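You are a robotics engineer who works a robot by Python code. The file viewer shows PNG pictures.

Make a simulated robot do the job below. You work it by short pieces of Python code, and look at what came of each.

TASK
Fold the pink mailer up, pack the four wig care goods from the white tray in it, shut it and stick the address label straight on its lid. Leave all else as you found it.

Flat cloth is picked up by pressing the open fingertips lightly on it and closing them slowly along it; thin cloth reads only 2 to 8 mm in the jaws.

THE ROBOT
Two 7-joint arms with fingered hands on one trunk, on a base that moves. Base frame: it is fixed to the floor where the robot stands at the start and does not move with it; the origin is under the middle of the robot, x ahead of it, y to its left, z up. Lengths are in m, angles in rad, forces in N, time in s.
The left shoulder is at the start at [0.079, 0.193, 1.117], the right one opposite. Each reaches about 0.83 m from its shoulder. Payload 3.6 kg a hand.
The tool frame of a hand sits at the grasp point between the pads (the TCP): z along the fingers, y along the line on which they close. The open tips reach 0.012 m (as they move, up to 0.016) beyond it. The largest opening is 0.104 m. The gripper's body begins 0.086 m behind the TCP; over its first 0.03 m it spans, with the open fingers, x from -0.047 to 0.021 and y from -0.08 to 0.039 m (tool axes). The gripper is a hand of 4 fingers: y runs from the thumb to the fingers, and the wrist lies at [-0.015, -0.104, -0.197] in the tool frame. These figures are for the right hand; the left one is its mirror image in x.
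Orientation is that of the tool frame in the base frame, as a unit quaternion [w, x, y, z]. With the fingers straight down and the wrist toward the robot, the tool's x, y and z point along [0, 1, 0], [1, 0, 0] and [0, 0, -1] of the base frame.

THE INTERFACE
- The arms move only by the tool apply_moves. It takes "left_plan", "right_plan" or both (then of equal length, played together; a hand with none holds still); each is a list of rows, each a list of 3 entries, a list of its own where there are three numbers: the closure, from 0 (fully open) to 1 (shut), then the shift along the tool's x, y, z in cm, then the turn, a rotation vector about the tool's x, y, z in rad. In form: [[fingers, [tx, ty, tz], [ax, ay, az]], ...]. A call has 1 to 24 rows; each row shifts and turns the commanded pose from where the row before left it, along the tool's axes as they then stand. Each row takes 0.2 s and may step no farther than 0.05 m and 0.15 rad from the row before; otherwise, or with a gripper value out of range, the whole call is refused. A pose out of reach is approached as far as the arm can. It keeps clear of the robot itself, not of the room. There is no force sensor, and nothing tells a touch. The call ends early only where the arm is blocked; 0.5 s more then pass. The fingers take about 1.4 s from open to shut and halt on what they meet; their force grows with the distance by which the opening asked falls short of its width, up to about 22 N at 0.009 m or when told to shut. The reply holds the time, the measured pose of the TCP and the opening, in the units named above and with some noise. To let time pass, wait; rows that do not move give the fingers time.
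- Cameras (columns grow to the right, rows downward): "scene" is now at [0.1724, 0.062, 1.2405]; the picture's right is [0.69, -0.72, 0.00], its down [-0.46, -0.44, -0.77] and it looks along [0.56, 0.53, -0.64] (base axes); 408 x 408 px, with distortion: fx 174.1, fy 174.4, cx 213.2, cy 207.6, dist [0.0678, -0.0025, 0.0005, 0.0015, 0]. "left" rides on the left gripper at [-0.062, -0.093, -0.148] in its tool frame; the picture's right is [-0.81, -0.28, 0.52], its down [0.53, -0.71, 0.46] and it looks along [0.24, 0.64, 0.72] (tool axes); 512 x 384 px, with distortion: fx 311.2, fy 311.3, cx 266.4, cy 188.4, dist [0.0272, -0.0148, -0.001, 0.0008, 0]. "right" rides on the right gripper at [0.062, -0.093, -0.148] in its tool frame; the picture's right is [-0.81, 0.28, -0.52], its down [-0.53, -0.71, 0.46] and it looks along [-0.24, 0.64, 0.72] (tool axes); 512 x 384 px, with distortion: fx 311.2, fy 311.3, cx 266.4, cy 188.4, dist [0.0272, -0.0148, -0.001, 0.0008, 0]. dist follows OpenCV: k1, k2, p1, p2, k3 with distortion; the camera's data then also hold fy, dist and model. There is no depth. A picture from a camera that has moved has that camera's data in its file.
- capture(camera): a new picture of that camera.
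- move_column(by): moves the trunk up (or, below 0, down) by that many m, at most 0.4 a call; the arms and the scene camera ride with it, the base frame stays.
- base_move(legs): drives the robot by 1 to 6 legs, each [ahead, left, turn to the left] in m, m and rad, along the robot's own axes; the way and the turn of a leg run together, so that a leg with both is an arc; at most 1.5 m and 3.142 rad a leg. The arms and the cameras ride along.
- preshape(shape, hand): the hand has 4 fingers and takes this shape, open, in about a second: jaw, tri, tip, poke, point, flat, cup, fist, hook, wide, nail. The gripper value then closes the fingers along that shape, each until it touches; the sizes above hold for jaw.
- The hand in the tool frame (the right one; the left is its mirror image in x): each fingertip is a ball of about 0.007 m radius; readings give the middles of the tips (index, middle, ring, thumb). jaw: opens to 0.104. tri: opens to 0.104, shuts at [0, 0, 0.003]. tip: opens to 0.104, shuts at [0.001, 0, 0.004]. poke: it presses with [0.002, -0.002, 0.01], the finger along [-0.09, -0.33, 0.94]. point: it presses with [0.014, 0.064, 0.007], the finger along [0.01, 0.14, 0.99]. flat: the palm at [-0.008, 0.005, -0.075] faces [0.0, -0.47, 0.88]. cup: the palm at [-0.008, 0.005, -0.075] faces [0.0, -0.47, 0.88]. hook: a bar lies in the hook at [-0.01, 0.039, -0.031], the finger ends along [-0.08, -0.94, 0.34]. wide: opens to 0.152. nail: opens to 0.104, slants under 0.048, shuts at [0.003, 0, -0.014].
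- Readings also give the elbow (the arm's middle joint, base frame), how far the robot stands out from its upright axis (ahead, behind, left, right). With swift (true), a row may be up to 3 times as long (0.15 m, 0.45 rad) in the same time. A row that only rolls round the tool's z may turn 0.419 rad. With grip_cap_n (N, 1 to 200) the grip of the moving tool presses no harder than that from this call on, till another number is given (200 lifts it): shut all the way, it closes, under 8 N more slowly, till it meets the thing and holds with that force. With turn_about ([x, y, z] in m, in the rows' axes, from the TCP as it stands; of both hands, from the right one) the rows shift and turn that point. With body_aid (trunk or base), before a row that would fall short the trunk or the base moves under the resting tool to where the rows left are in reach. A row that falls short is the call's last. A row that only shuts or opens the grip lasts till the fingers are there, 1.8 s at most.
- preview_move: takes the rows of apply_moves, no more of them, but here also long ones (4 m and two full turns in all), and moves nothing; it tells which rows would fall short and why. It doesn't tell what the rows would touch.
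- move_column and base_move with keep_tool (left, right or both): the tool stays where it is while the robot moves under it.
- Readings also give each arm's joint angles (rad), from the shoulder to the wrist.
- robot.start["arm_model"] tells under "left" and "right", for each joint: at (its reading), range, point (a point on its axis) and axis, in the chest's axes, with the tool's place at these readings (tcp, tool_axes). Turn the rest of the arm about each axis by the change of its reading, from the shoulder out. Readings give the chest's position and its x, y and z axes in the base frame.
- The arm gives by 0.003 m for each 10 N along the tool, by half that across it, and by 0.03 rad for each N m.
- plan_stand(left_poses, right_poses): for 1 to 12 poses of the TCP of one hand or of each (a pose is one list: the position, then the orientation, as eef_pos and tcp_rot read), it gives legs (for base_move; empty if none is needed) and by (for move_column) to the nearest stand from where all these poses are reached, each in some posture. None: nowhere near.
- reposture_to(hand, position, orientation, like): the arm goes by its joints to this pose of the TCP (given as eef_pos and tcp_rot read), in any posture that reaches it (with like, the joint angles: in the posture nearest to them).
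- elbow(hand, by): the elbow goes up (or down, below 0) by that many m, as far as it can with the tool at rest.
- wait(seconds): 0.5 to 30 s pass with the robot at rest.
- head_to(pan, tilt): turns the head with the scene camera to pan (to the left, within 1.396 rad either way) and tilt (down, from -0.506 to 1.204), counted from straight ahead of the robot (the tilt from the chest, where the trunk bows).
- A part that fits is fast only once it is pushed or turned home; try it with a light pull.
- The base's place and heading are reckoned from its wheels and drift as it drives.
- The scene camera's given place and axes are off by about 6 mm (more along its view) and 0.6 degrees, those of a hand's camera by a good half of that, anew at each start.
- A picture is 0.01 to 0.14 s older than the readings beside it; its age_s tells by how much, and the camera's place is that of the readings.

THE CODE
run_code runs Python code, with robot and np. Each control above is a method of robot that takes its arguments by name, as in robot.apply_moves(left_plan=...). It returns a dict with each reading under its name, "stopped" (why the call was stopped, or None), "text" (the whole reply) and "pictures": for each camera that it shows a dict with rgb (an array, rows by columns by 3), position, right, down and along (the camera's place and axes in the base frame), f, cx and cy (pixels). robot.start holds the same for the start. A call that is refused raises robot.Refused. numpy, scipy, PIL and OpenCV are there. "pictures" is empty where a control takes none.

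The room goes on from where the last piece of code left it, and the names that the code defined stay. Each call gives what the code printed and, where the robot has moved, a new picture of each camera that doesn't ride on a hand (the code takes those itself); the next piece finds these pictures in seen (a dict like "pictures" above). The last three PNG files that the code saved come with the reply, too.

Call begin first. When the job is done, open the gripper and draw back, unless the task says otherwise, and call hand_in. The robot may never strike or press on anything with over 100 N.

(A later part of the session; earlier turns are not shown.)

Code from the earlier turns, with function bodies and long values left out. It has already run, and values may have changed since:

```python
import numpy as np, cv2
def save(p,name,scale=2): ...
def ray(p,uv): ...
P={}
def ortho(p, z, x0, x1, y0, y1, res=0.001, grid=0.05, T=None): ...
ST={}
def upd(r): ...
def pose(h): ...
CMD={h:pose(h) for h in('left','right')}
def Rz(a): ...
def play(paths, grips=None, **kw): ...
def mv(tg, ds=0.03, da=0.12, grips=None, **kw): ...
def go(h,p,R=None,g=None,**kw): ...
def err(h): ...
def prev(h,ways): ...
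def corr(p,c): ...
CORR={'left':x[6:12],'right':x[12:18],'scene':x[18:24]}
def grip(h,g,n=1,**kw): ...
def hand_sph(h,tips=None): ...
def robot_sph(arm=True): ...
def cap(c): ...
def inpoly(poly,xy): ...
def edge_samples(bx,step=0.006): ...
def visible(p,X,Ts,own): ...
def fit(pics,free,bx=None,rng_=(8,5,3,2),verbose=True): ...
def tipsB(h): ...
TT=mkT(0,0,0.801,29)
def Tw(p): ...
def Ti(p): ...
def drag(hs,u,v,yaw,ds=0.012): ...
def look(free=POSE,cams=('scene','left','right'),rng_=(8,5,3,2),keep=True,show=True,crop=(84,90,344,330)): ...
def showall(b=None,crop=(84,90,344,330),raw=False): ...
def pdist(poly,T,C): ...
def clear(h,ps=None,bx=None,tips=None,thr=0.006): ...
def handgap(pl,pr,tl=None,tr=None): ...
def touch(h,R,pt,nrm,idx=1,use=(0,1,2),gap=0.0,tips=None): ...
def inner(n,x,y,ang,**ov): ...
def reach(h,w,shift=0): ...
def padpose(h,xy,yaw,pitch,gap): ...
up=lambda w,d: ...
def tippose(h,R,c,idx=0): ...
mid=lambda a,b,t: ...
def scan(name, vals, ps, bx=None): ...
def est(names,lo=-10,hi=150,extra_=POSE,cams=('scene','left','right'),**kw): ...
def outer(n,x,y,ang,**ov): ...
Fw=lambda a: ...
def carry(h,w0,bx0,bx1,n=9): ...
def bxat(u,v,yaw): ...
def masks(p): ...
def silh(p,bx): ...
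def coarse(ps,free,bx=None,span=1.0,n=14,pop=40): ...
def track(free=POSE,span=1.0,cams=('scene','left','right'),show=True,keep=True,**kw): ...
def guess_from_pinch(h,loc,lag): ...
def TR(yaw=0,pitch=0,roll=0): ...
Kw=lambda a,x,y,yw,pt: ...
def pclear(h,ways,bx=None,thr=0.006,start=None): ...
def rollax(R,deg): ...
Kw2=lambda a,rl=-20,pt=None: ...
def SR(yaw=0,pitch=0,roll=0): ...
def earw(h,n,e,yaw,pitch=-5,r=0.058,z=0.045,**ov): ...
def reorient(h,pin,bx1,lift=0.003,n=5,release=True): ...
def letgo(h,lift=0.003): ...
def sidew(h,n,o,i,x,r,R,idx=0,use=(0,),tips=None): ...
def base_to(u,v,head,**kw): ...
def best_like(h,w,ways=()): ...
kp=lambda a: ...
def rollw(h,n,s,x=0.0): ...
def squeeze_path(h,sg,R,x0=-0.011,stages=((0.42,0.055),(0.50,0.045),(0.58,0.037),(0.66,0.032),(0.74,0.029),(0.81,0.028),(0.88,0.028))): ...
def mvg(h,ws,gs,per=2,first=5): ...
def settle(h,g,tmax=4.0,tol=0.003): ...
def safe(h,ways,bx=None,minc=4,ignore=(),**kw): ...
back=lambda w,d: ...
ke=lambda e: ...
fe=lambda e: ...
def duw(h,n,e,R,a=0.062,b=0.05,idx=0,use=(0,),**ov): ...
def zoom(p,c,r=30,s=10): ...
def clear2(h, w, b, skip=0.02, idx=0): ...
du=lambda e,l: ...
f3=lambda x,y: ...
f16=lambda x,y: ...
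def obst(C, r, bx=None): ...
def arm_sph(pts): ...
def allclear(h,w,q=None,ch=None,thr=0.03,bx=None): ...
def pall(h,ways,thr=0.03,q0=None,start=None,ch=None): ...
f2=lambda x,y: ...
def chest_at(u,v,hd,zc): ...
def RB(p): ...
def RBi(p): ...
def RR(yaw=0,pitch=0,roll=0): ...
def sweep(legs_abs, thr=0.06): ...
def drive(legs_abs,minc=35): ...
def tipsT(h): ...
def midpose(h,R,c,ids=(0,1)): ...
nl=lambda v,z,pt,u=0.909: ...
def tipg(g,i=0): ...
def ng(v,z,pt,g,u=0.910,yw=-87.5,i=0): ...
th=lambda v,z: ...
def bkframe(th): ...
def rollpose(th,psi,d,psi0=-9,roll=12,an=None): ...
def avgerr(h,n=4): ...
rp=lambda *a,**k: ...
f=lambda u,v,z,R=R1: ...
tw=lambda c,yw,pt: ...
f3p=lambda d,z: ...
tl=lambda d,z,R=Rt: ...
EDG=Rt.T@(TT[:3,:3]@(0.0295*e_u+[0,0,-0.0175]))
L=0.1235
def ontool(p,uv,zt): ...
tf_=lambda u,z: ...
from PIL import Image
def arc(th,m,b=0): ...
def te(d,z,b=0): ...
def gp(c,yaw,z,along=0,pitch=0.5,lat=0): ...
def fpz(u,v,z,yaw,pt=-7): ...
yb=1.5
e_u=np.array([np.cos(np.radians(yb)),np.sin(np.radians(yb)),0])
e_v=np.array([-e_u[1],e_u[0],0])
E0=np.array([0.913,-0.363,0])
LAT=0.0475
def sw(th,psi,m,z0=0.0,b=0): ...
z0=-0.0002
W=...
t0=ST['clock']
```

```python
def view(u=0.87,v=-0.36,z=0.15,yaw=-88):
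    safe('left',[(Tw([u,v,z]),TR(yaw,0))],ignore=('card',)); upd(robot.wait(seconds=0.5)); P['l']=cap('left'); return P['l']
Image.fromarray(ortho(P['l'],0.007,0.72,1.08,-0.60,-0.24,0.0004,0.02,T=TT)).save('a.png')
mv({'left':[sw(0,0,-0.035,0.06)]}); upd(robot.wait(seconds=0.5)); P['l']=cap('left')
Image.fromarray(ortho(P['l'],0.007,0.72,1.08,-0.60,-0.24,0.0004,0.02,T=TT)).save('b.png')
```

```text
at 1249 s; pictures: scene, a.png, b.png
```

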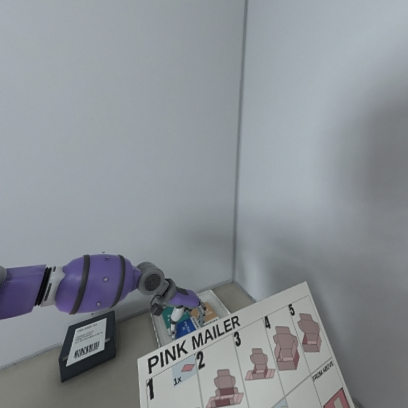

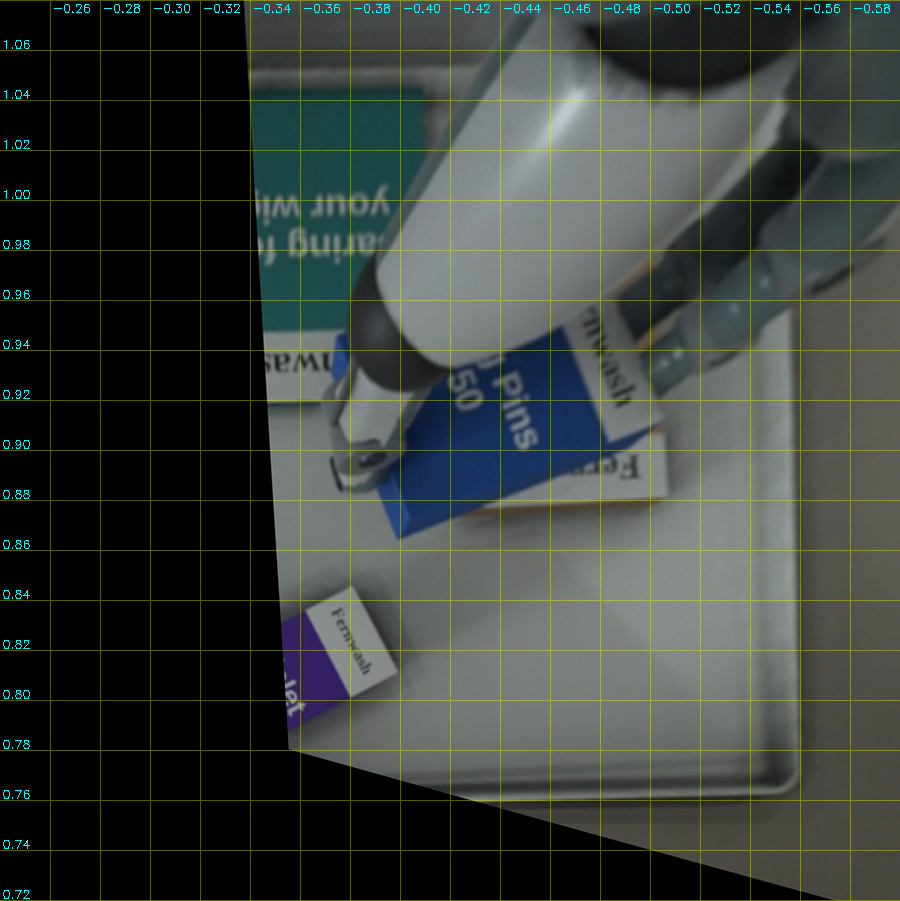

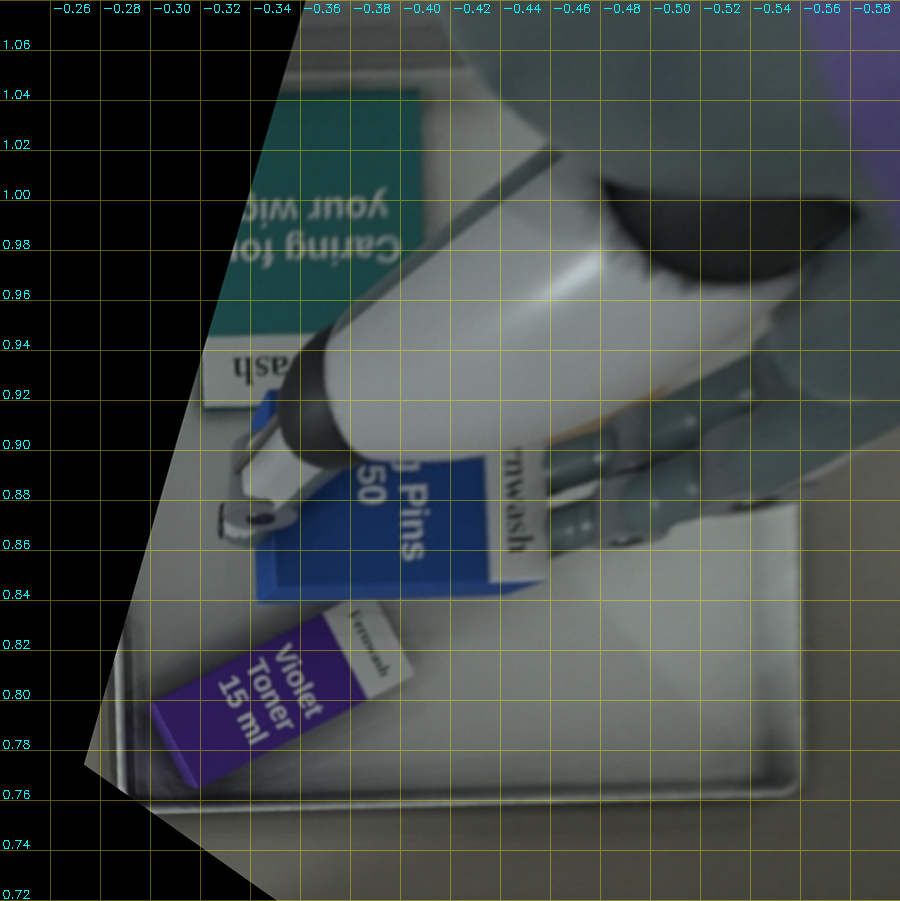

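```python
p=P['l']; pl,Rl=pose('left')
def ontool(p,uv,zt):
    d=Rl.T@ray(p,[uv])[0]; o=Rl.T@(p['position']-pl); return o+d*(zt-o[2])/d[2]
for nm,bk,bx1,bx0,zt in(('try2',(497,741),(511,674),(670,590),0.0128),('try3',(484,703),(516,679),(678,599),0.0135)):
    print(nm,[np.round(ontool(p,f2(*bk),zt+dz),4) for dz in(0,)],np.round(ontool(p,f2(*bx1),0.015),4),np.round(ontool(p,f2(*bx0),0.015),4))
print(EDG)
```

```text
try2 [array([ 0.0369, -0.0506,  0.0128])] [ 0.0293 -0.0361  0.015 ] [-0.0225 -0.0357  0.015 ]
try3 [array([ 0.0389, -0.0402,  0.0135])] [ 0.0281 -0.0379  0.015 ] [-0.0234 -0.0387  0.015 ]
[ 0.0295     -0.00015271  0.01749933]
at 1249 s; pictures: none, as the robot has not moved
```

```python
Rf=TR(-87.2,0.5); tf_=lambda u,z:(Tw([u,-0.468,0.0175+z]),Rf)
ways=[(Tw([0.83,-0.44,0.075]),Rf),tf_(0.805,0.045),tf_(0.805,0.002),tf_(0.763,0.002)]
print(pall('left',ways,0.04)); s=prev('left',ways); assert s.startswith('every'),s
mv({'left':ways[:2]}); mv({'left':[ways[2]]},ds=0.008); print(err('left')[0]); mv({'left':[ways[3]]},ds=0.004); print(err('left')[0])
mv({'left':[tf_(0.768,0.002),tf_(0.772,0.045),(Tw([0.835,-0.365,0.075]),Rf)]},ds=0.02); upd(robot.wait(seconds=0.5))
P['l']=cap('left'); print(ST['left_width'])
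Image.fromarray(ortho(P['l'],0.007,0.70,1.06,-0.60,-0.24,0.0004,0.02,T=TT)).save('b.png')
```

```text
({'table': ('th', 9, 2), 'prop': ('cam', 20, 3), 'card': ('cam', 38, 3)}, 0.69, array([ 1.87,  1.01, -1.87,  1.61,  1.18, -0.5 ,  0.41]))
[-0.8  3.3  1.9]
[-1.2  3.3  0.6]
0.0682
at 1258 s; pictures: scene, b.png
```

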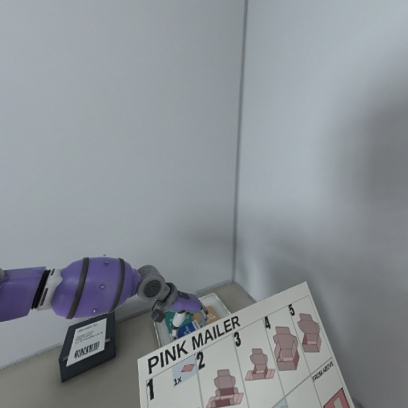

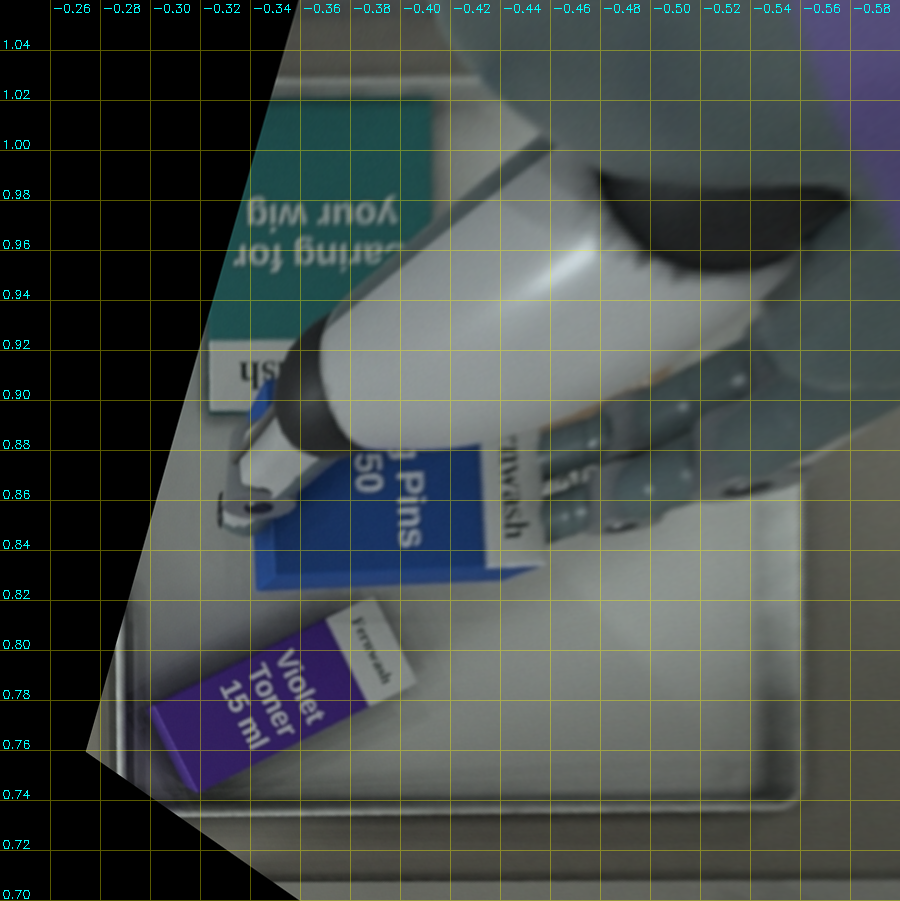

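```python
yb=0.4
e_u=np.array([np.cos(np.radians(yb)),np.sin(np.radians(yb)),0]); e_v=np.array([-e_u[1],e_u[0],0])
E0=np.array([0.895,-0.3655,0]); LAT=0.0475
def sw(th,psi,m,z0=0.0,b=0):
    t=np.radians(th); Pv=E0+L*e_u-LAT*e_v
    E=Pv+m*e_u+Rz(psi)@(-(L*np.cos(t)+0.003*np.sin(t))*e_u+LAT*e_v)+[0,0,L*np.sin(t)+z0]
    R=TR(-90+yb+0.8+psi,0.5,b); return (Tw(E)-R@EDG,R)
mv({'left':[sw(0,0,-0.010,0.04)]}); mv({'left':[sw(0,0,-0.010,0.003)]},ds=0.008)
for z in [0.002,0.0,-0.001,-0.002]:
    go('left',*sw(0,0,-0.010,z)); print(z, avgerr('left',4))
go('left',*sw(0,0,-0.010,0.0005)); upd(robot.wait(seconds=0.5))
P['l']=cap('left'); save(P['l'],'a.png'); print(ST['left_width'])
Image.fromarray(ortho(P['l'],0.0075,0.82,0.98,-0.44,-0.30,0.00018,0.01,T=TT)).save('b.png')
```

```text
0.002 [-0.1   2.25  1.1 ]
0.0 [0.67 0.74 2.8 ]
-0.001 [0.73 0.64 3.6 ]
-0.002 [0.72 0.42 4.4 ]
0.0694
at 1271 s; pictures: scene, a.png, b.png
```

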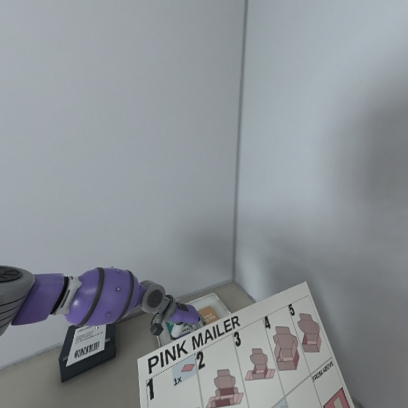

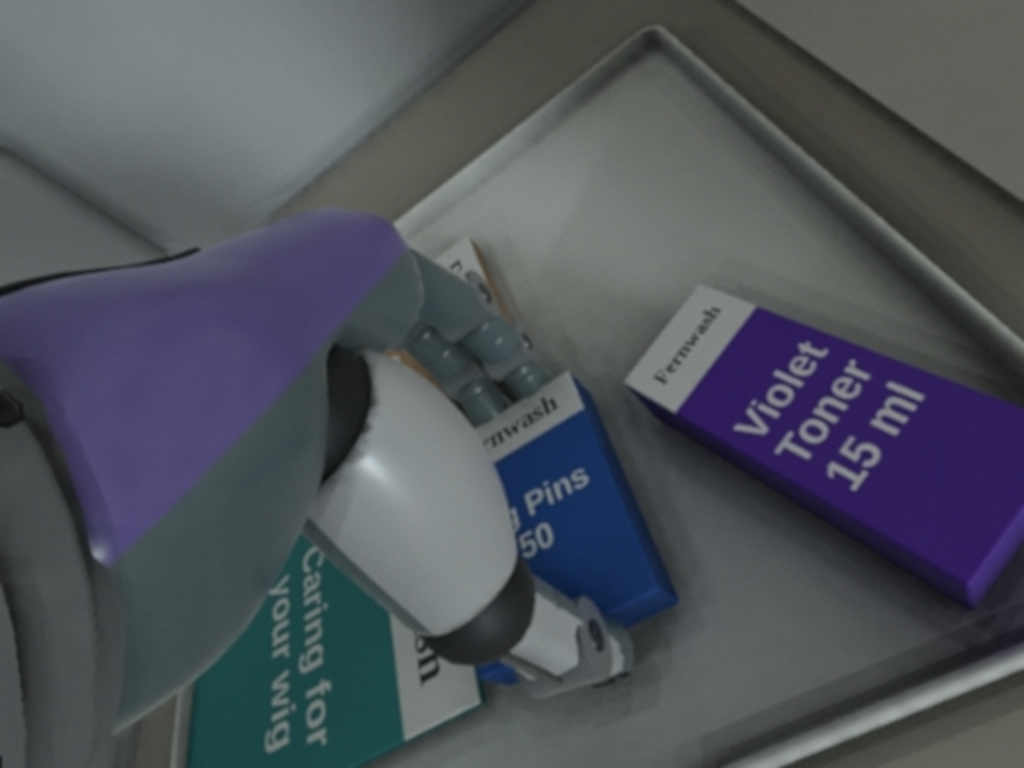

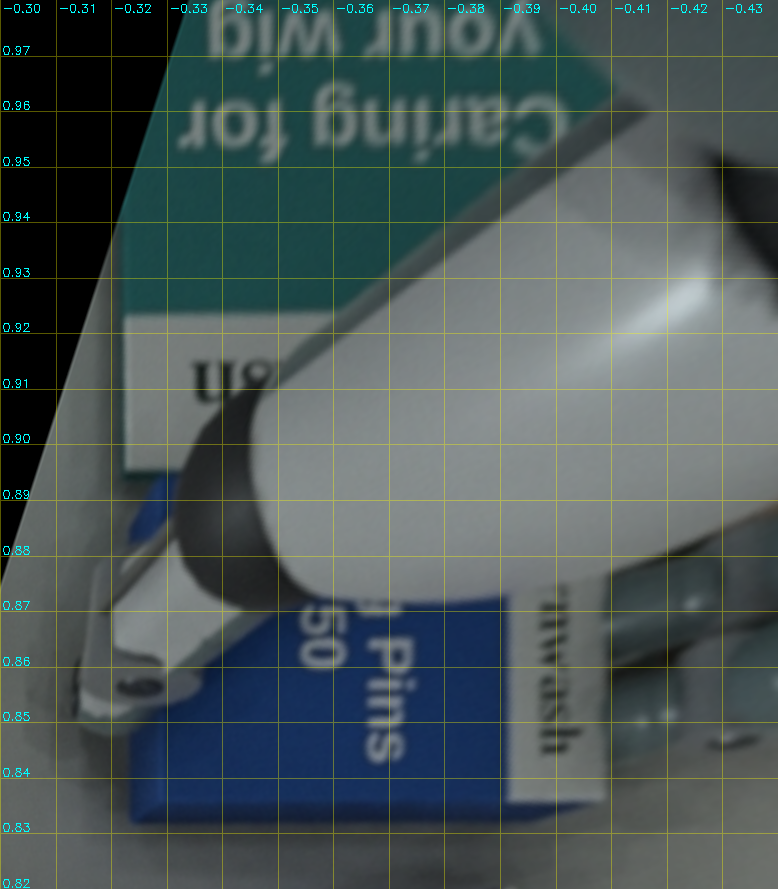

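```python
def pshift(a,b,box):
    x0,y0,x1,y1=box; A=cv2.cvtColor(a['rgb'],cv2.COLOR_RGB2GRAY).astype(np.float32)[y0:y1,x0:x1]; Bm=cv2.cvtColor(b['rgb'],cv2.COLOR_RGB2GRAY).astype(np.float32)[y0:y1,x0:x1]
    M=np.eye(2,3,dtype=np.float32); _,M=cv2.findTransformECC(A,Bm,M,cv2.MOTION_TRANSLATION,(3,100,1e-6),None,3); return np.round(M[:,2],2)
ref=None
for z in [0.004,0.003,0.002,0.0015,0.001,0.0005,0.0,-0.001]:
    go('left',*sw(0,0,-0.010,z)); upd(robot.wait(seconds=0.6)); p=cap('left')
    if ref is None: ref=p
    print(z,pshift(ref,p,(110,310,200,380)),pshift(ref,p,(320,140,440,260)),pshift(ref,p,(255,200,300,280)))
go('left',*sw(0,0,-0.010,0.003))
```

```text
0.004 [-0.  0.] [0. 0.] [0. 0.]
0.003 [-2.01  1.49] [-0.63  0.76] [ 0.   -0.02]
0.002 [-3.3   1.34] [-1.18 -0.26] [ 0.01 -0.02]
0.0015 [-2.84 -0.49] [-1.22 -2.46] [ 0.02 -0.02]
0.001 [-2.88 -0.38] [-1.25 -2.35] [ 0.03 -0.  ]
0.0005 [-3.34 -0.41] [-1.41 -2.72] [-0.42  0.51]
0.0 [-3.38 -0.42] [-1.53 -2.78] [-0.42  0.51]
-0.001 [-3.22 -0.23] [-1.17 -3.21] [-0.31  0.31]
at 1280 s; pictures: scene
```

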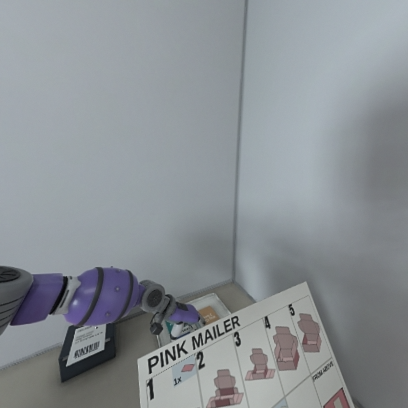

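```python
z0=0.0007
go('left',*sw(0,0,-0.009,z0))
W=[sw(0,0,-0.005,z0),sw(0,0,-0.001,z0),sw(0,0,0.003,z0),sw(0,0,0.007,z0),sw(4,0,0.011,z0),sw(13,4,0.0155,z0),sw(15,15,0.020,z0),sw(14,21,0.022,z0),sw(14,21,0.012),sw(24,21,0.0)]
t0=ST['clock']
print(play({'left':W},swift=True), ST['clock']-t0)
upd(robot.wait(seconds=0.5))
P['l']=cap('left'); save(P['l'],'a.png')
P['s']=cap('scene')
Image.fromarray(zoom(P['s'],(190,315),45,9)).save('b.png')
Image.fromarray(ortho(P['l'],0.007,0.72,1.08,-0.60,-0.24,0.0004,0.02,T=TT)).save('c.png')
```

```text
True 2.5
at 1283 s; pictures: scene, a.png, b.png, c.png
```

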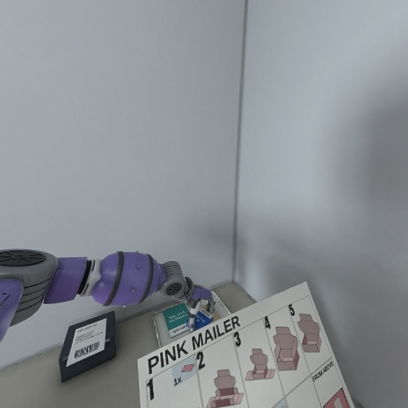

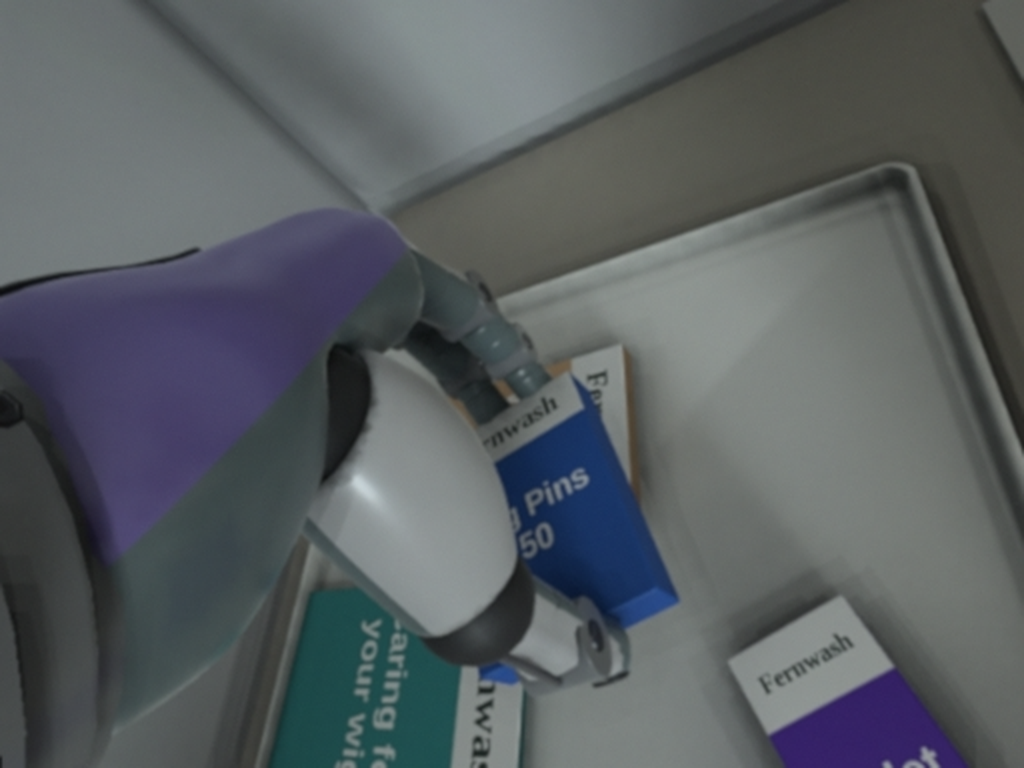

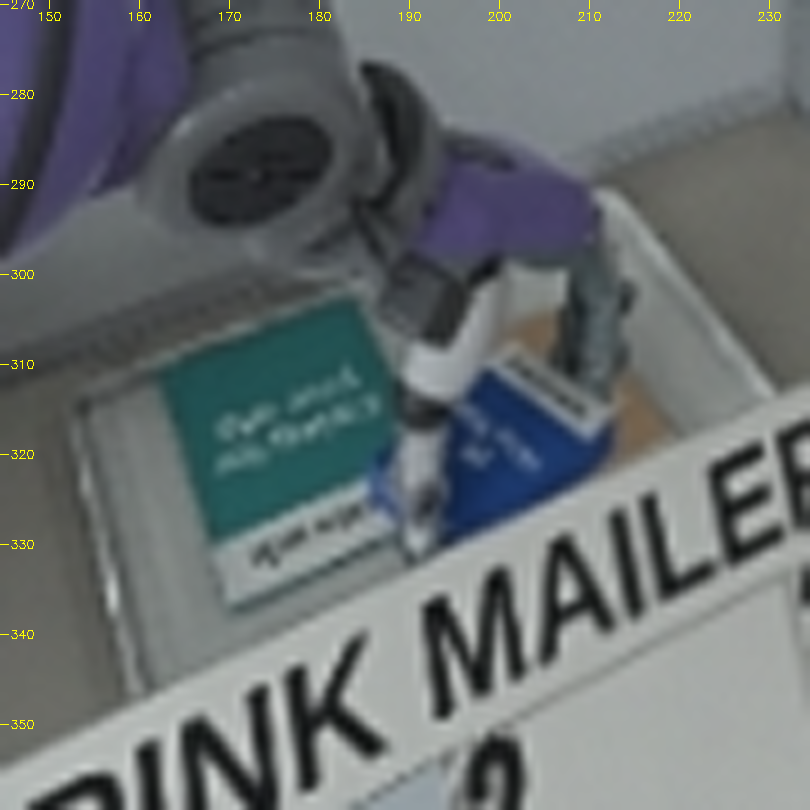

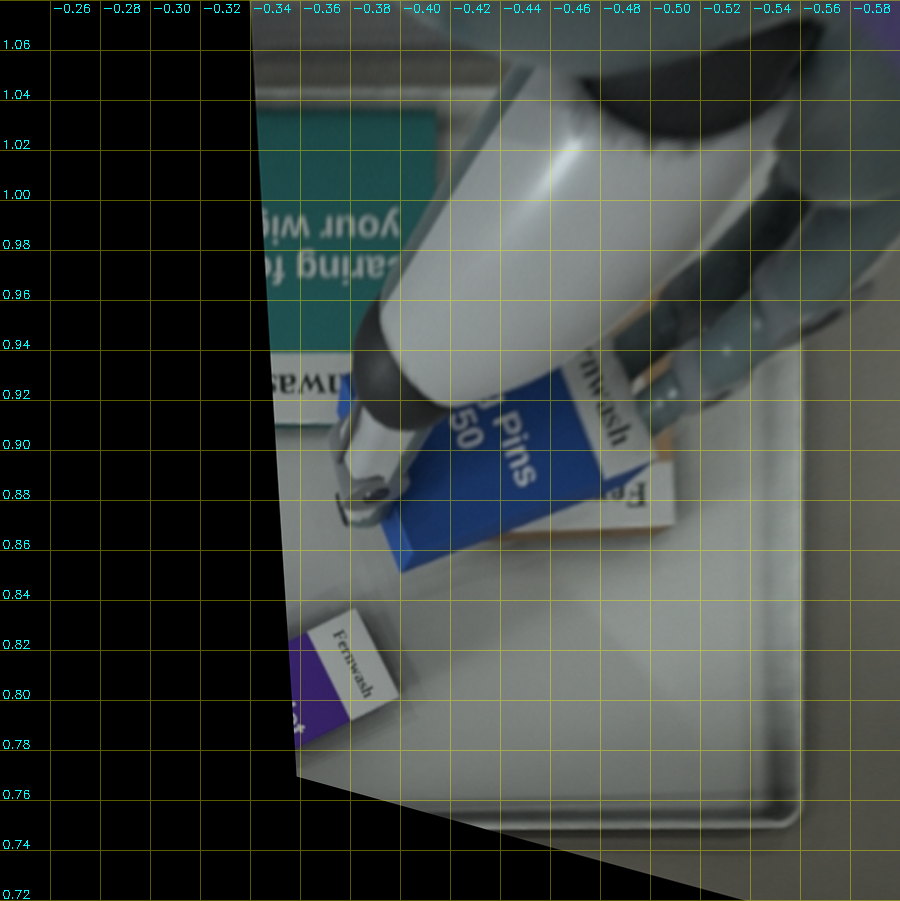

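```python
E0=np.array([0.9095,-0.3735,0]); yb=0.0
e_u=np.array([np.cos(np.radians(yb)),np.sin(np.radians(yb)),0]); e_v=np.array([-e_u[1],e_u[0],0])
E0[1]=-0.366
mv({'left':[sw(0,0,-0.010,0.04)]}); mv({'left':[sw(0,0,-0.010,0.0022)]},ds=0.008); upd(robot.wait(seconds=0.5))
ims=[cap('left')]
for m in(-0.005,0.0,0.003,0.006):
    go('left',*sw(0,0,m,0.0018),ds=0.003); upd(robot.wait(seconds=0.5)); ims.append(cap('left'))
    print(m,err('left')[0],pshift(ims[-2],ims[-1],(110,310,200,380)),pshift(ims[-2],ims[-1],(320,140,440,260)),pshift(ims[-2],ims[-1],(255,200,300,280)))
Image.fromarray(np.hstack([zoom(p,(245,340),30,6) for p in ims])).save('a.png')
```

```text
-0.005 [0.9 3.5 0.4] [ 5.51 -2.58] [10.24 -5.27] [-0.06  0.06]
0.0 [ 0.2  3.4 -0.3] [ 2.78 -2.61] [ 5.29 -3.6 ] [ 0.37 -0.26]
0.003 [0.1 2.7 0.5] [-0.1  0.3] [0.44 1.26] [-0.12  0.5 ]
0.006 [-0.1  3.5  0.8] [-0.35 -0.83] [-0.44  0.86] [-0.4   0.24]
at 1291 s; pictures: scene, a.png
```

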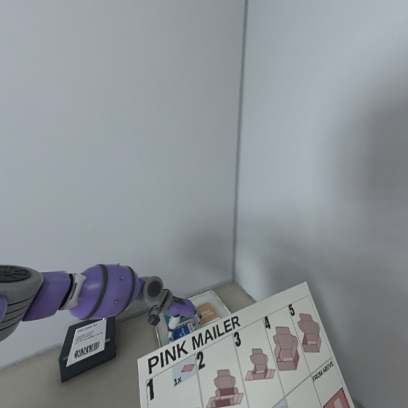

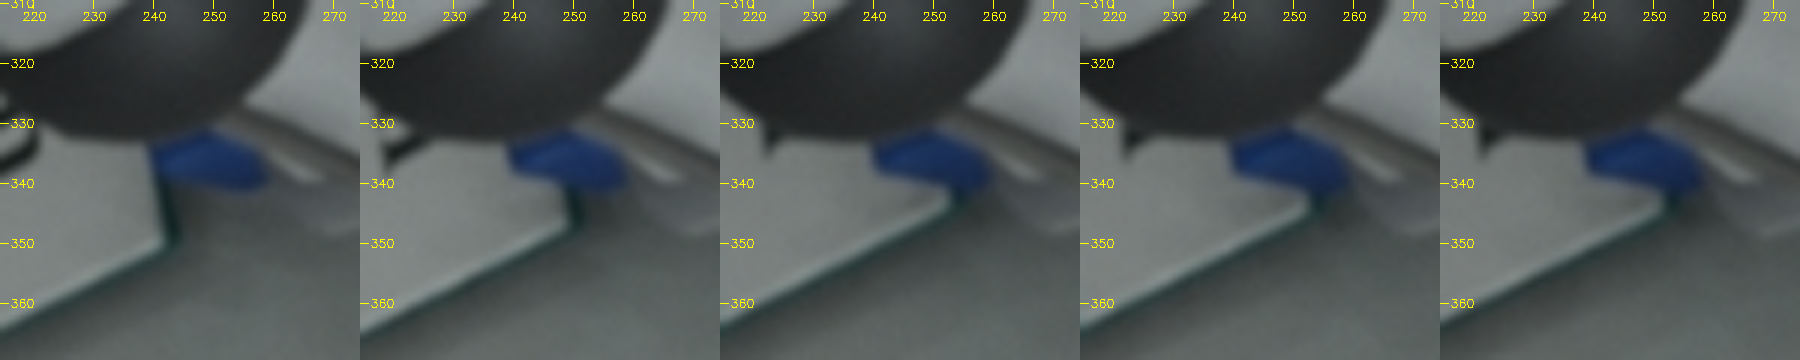

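```python
ref=ims[-1]
play({'left':[sw(0,0,0.0075,0.0018),sw(3.3,0,0.010,0.0018)]})
ims=[]; ts=[]
for k in range(5):
    r=robot.capture(camera='left'); p=corr(r['pictures']['left'],CORR['left']); ims.append(p); ts.append(r.get('clock'))
print(ST['clock'],ts,err('left'))
for p in ims: print(pshift(ref,p,(110,310,200,380)),pshift(ref,p,(320,140,440,260)),pshift(ref,p,(255,200,300,280)))
Image.fromarray(np.hstack([zoom(p,(245,340),30,5) for p in [ref]+ims])).save('a.png')
```

```text
1291.5 [None, None, None, None, None] (array([-0.2,  2.9,  1.3]), array([ 0.1, -0.2, -0.1]))
[5.16 0.14] [4.48 6.45] [-0.02  0.02]
[5.16 0.14] [4.5  6.45] [-0.02  0.02]
[5.17 0.12] [4.5  6.45] [-0.02  0.02]
[5.16 0.13] [4.48 6.46] [-0.01  0.02]
[5.17 0.13] [4.48 6.45] [-0.01  0.02]
at 1292 s; pictures: scene, a.png
```

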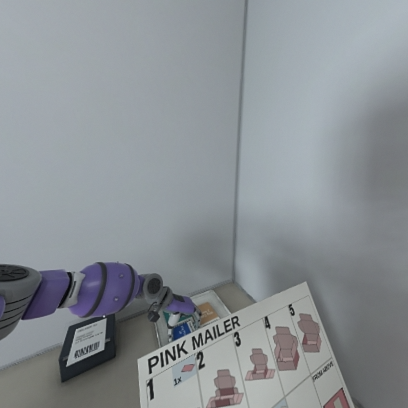

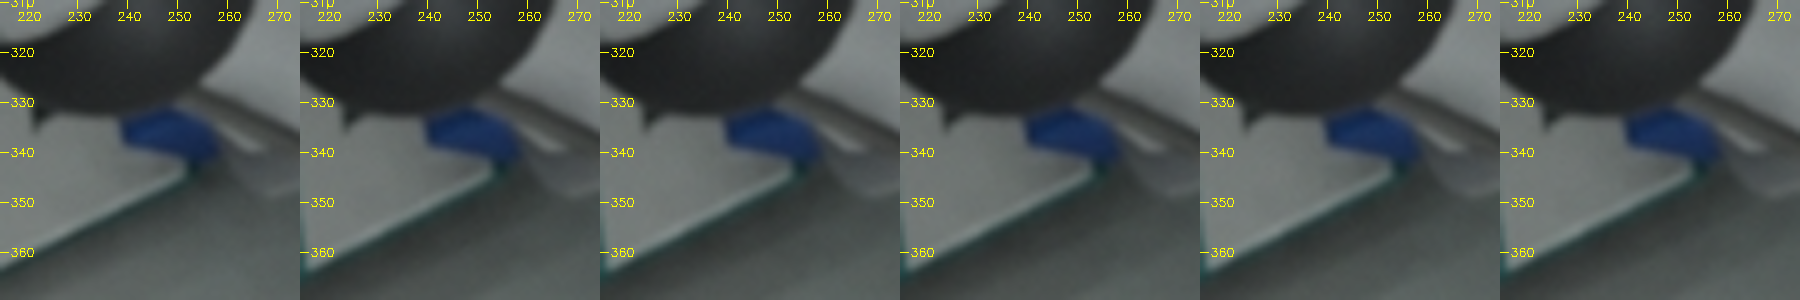

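```python
a=cap('left'); upd(robot.wait(seconds=0.5)); b=cap('left')
print(pshift(a,b,(110,310,200,380)),pshift(a,b,(200,335,262,375)),pshift(a,b,(320,140,440,260)),pshift(a,b,(255,200,300,280)))
print(pshift(ref,b,(200,345,262,375)))
Image.fromarray(np.hstack([zoom(p,(245,340),20,12) for p in [ref,a,b]])).save('a.png'); save(b,'b.png')
```

```text
[0.07 0.17] [0.21 0.02] [0.17 0.25] [ 0.23 -0.16]
[2.59 0.58]
at 1292 s; pictures: scene, a.png, b.png
```

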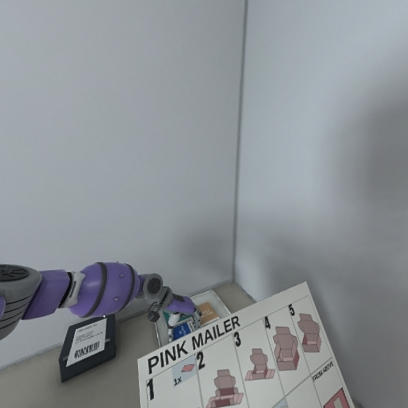

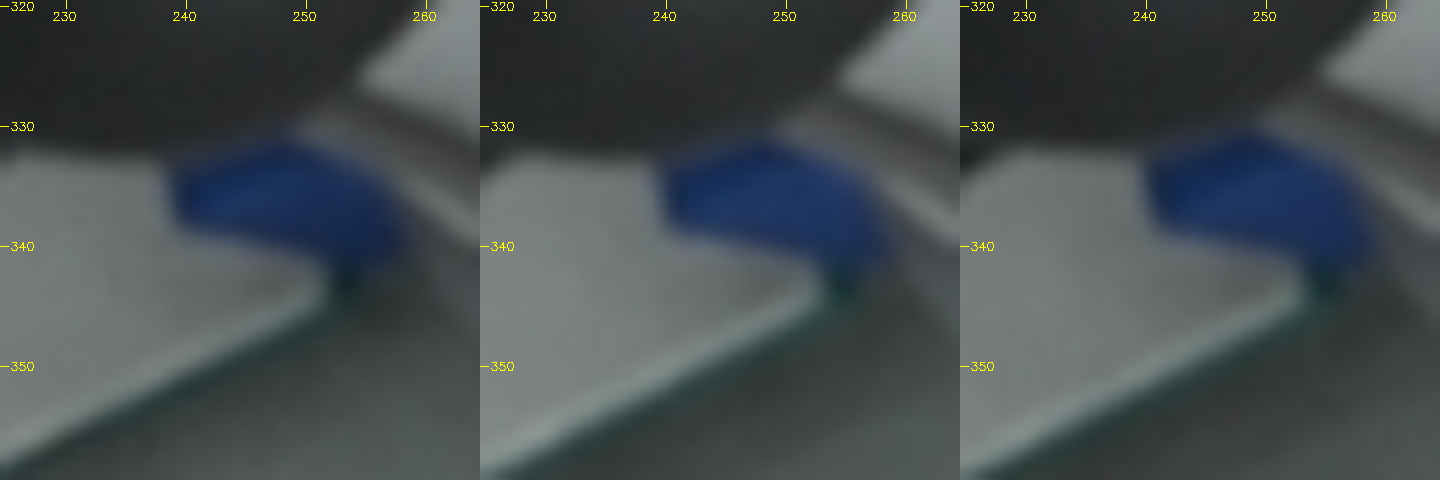

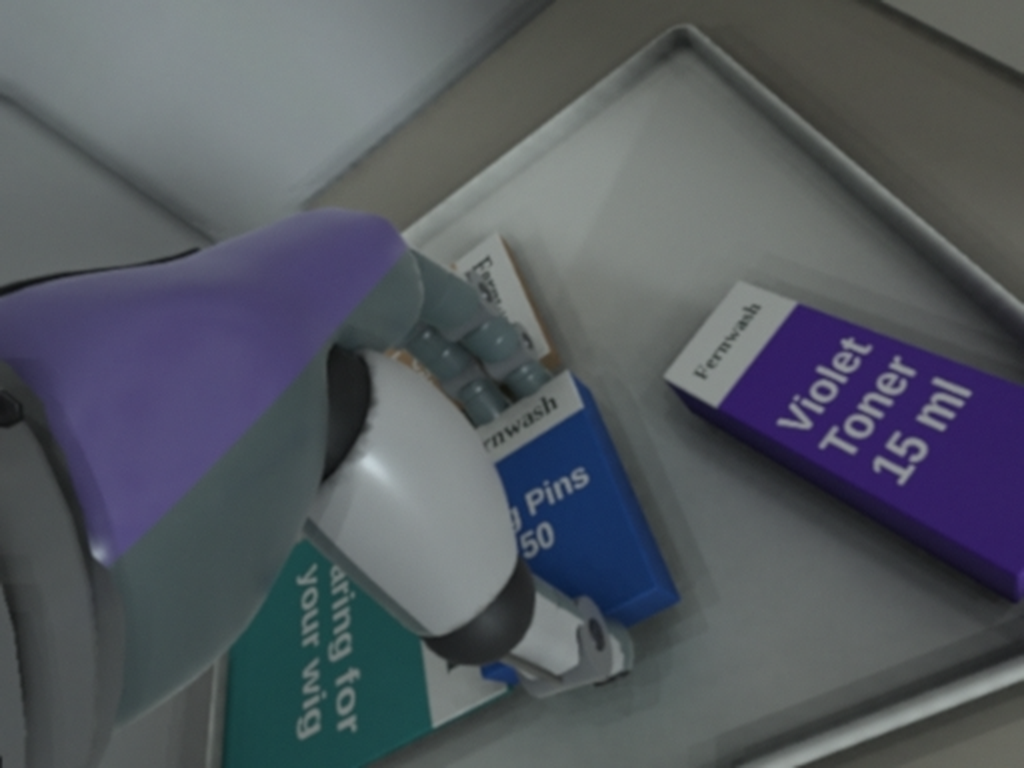

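```python
def sw2(th,psi,m,dl=0,z0=0.0018,LAT=0.0495,hw=0.036):
    t=np.radians(th); Pv=E0+L*e_u-LAT*e_v
    Er=Pv+m*e_u+Rz(psi)@(-(L*np.cos(t)+0.003*np.sin(t))*e_u+(LAT-hw)*e_v)+[0,0,L*np.sin(t)+z0]
    E=Er+Rz(psi+dl)@e_v*hw
    R=TR(-90+yb+0.8+psi+dl,0.5,0); return (Tw(E)-R@EDG,R)
print(np.round(sw2(3.3,0,0.010)[0]-CMD['left'][0],5))
W=[sw2(3.3,0,0.0115),sw2(6,0,0.0145,0.5),sw2(9,0,0.0175,1.5),sw2(12,1,0.0205,2.5),sw2(14,4,0.0235,3),sw2(14.5,8,0.0265,3),sw2(14.5,12,0.0295,3),sw2(14,16,0.032,3)]
print(play({'left':W}),err('left'))
P['l']=cap('left'); save(P['l'],'a.png')
P['s']=cap('scene')
Image.fromarray(zoom(P['s'],(190,315),45,9)).save('b.png')
Image.fromarray(ortho(P['l'],0.007,0.74,1.10,-0.60,-0.24,0.0004,0.02,T=TT)).save('c.png')
```

```text
[0. 0. 0.]
True (array([0.2, 2.9, 1. ]), array([-0.3, -0.3,  0.2]))
at 1294 s; pictures: scene, a.png, b.png, c.png
```

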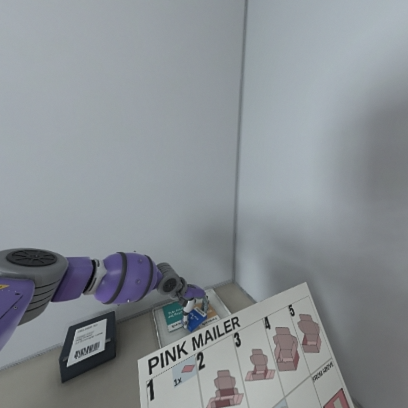

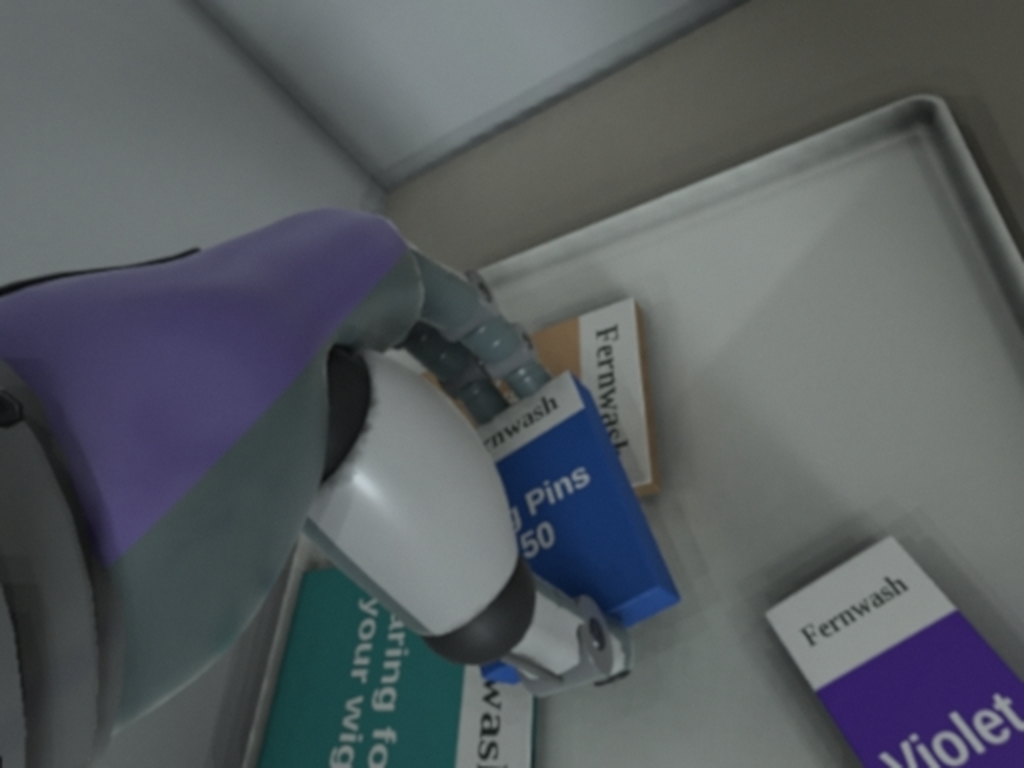

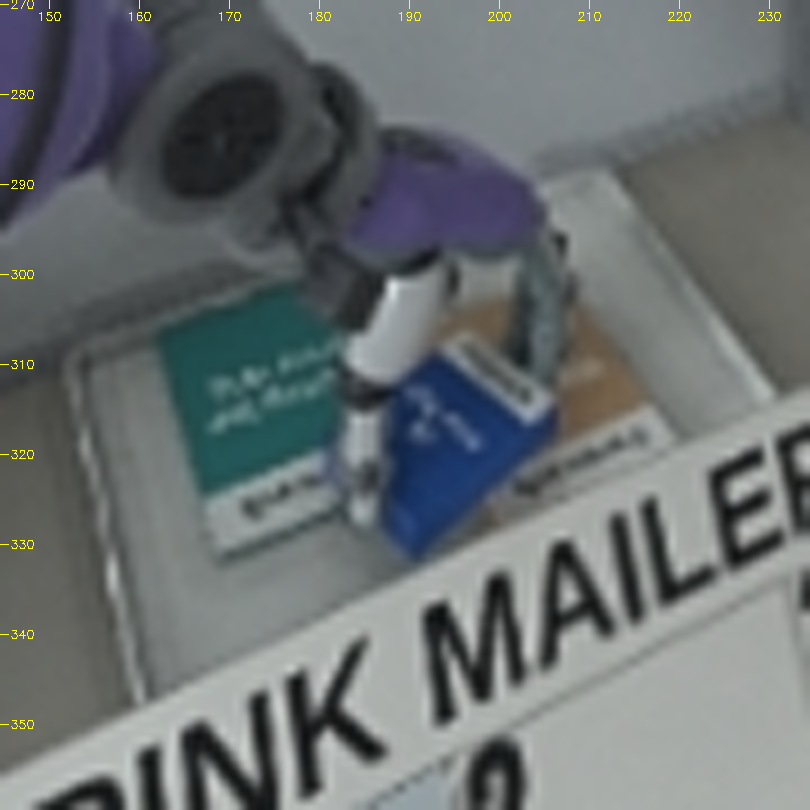

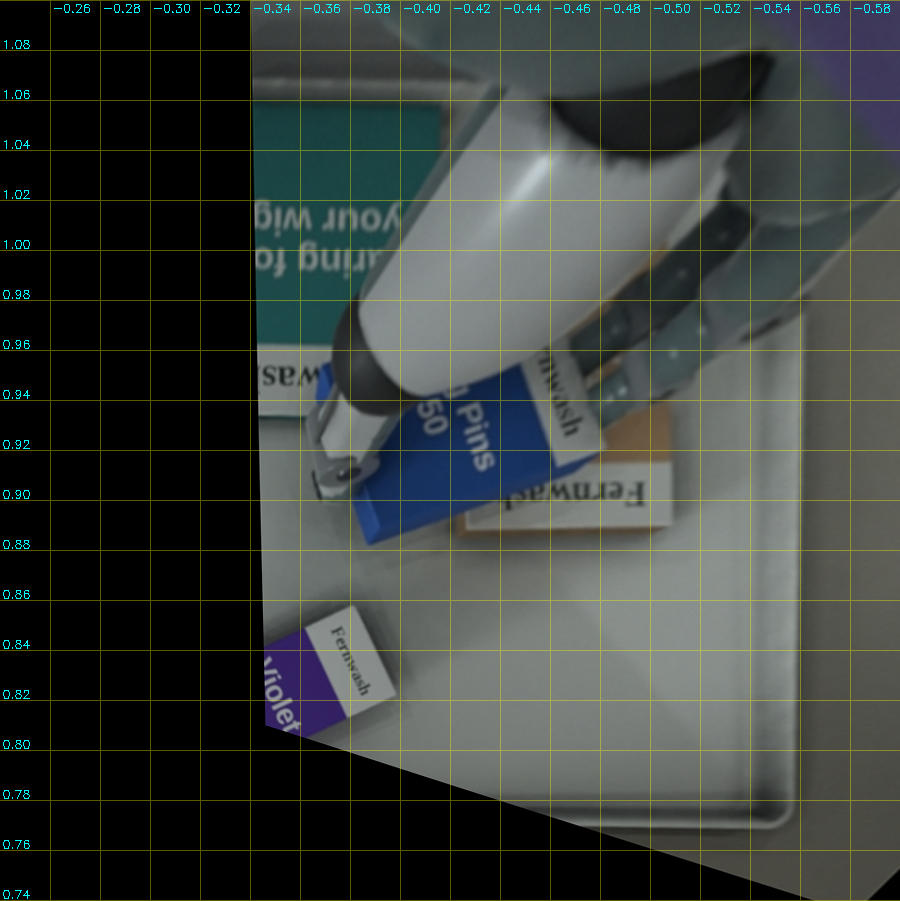

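```python
yb=-0.8
e_u=np.array([np.cos(np.radians(yb)),np.sin(np.radians(yb)),0]); e_v=np.array([-e_u[1],e_u[0],0])
E0=np.array([0.932,-0.3685,0])
mv({'left':[sw2(0,0,-0.012,z0=0.035)]}); mv({'left':[sw2(0,0,-0.012,z0=0.002)]},ds=0.008); upd(robot.wait(seconds=0.5))
ims=[cap('left')]
def rep(a,b): 
    try: return (pshift(a,b,(110,310,200,380)),pshift(a,b,(330,140,440,260)),pshift(a,b,(255,200,300,280)),pshift(a,b,(230,10,330,80)))
    except Exception as e: return 'x'
for m in(-0.004,0.0,0.003,0.006,0.009):
    go('left',*sw2(0,0,m,z0=0.0016),ds=0.003); upd(robot.wait(seconds=0.5)); ims.append(cap('left'))
    print(m,err('left')[0],*rep(ims[-2],ims[-1]))
Image.fromarray(np.hstack([zoom(p,(245,340),30,5) for p in ims])).save('a.png')
Image.fromarray(ortho(ims[-1],0.012,0.76,1.12,-0.60,-0.24,0.0004,0.02,T=TT)).save('c.png')
```

```text
-0.004 [-0.1  3.1  2.5] [ 8.46 -5.16] [13.15 -6.43] [0.01 0.  ] [ 7.22 -6.76]
0.0 [0.3 3.  0.6] [ 1.45 -0.21] [ 4.22 -1.81] [ 0.12 -0.07] [ 2.65 -2.01]
0.003 [0.1 3.2 0.9] [ 0.12 -0.02] [ 0.24 -0.09] [ 0.06 -0.02] [ 0.87 -0.64]
0.006 [-0.3  3.1  1.5] [-0.09 -0.17] [-0.29  0.12] [-0.07  0.01] [ 1.16 -0.74]
0.009 [-1.   3.2  1.8] [-0.02 -0.35] [-0.12 -0.42] [ 0.06 -0.03] [ 0.73 -0.85]
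at 1303 s; pictures: scene, a.png, c.png
```

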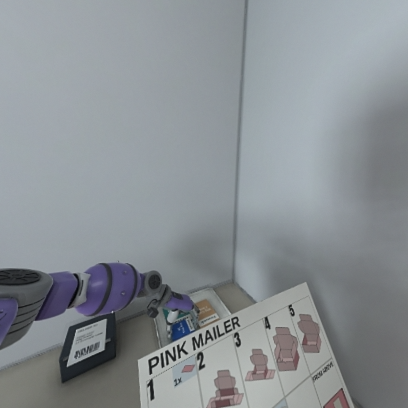

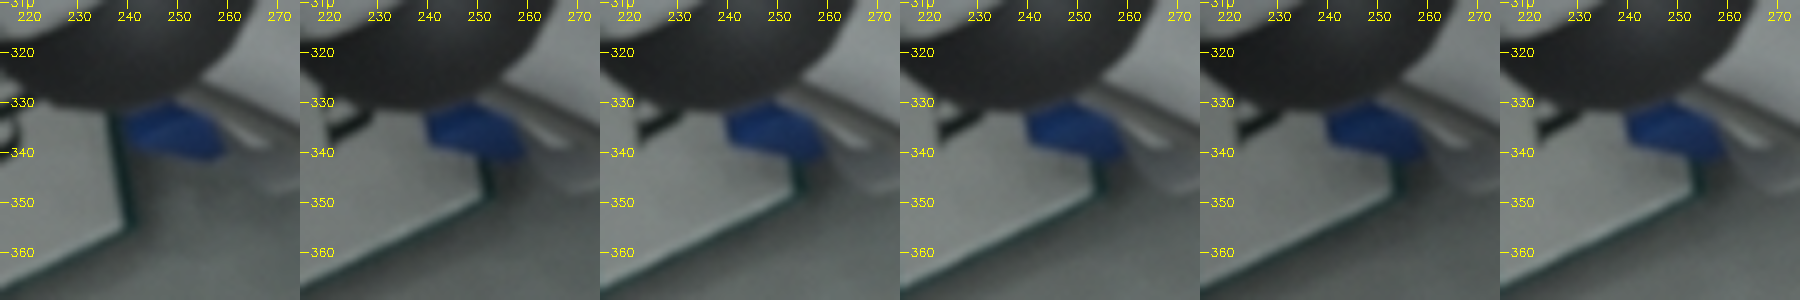

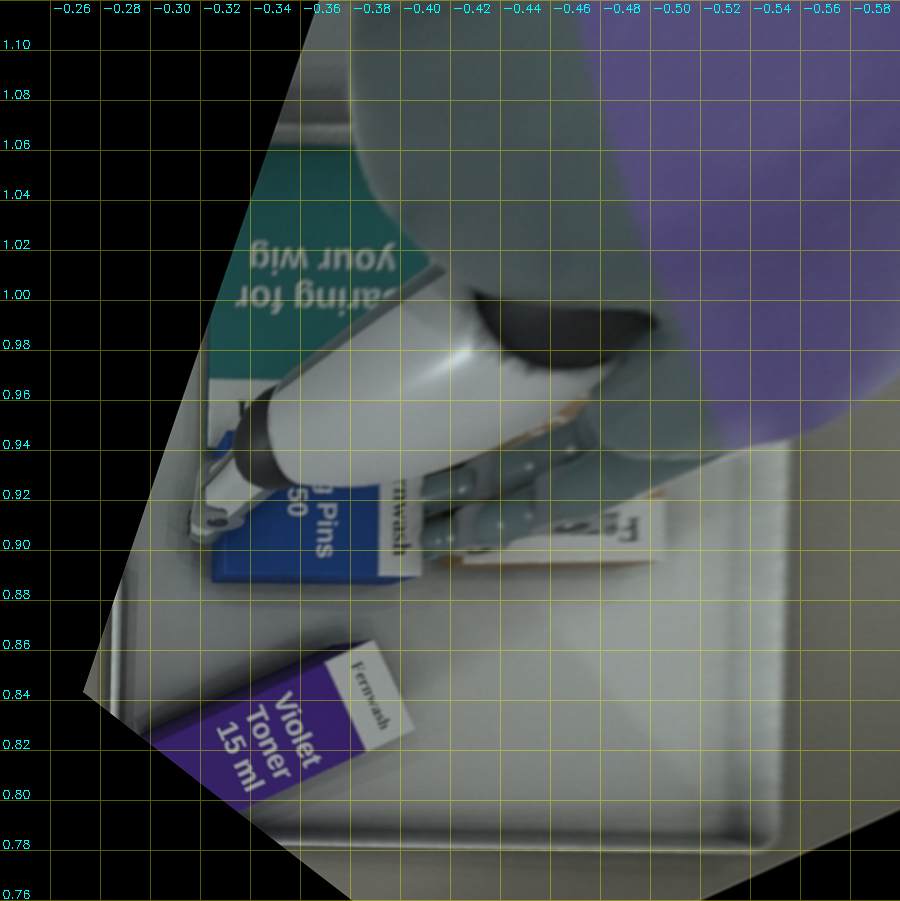

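```python
m=0.009; base=ims[-1]; ims=[base]
for k in range(6):
    m+=0.0025
    go('left',*sw2(0,0,m,z0=0.0016),ds=0.003); upd(robot.wait(seconds=0.5)); ims.append(cap('left'))
    r=rep(base,ims[-1]); e=err('left')[0]; print(round(m,4),e,*r,ST['left_width'])
    if np.linalg.norm(r[2])>0.8 or np.linalg.norm(r[0])>1.5 or e[0]<-2.5: break
Image.fromarray(np.hstack([zoom(p,(245,340),30,5) for p in ims])).save('a.png')
Image.fromarray(ortho(ims[-1],0.012,0.76,1.12,-0.60,-0.24,0.0004,0.02,T=TT)).save('c.png')
```

```text
0.0115 [-0.6  2.3  1.2] [-0.2  0.3] [0.02 0.47] [-0.03  0.07] [ 1.22 -0.84] 0.0688
0.014 [-0.7  3.6  1.6] [-0.19 -0.18] [-0.34 -0.52] [-0. -0.] [ 1.89 -1.59] 0.0688
0.0165 [-0.6  4.   1. ] [ 0.16 -0.1 ] [ 0.32 -0.83] [ 0.18 -0.12] [ 2.88 -2.37] 0.0688
0.019 [-0.6  1.6  1.8] [1.52 1.08] [ 1.1  -3.55] [ 0.75 -0.6 ] [ 3.63 -2.89] 0.0688
at 1307 s; pictures: scene, a.png, c.png
```

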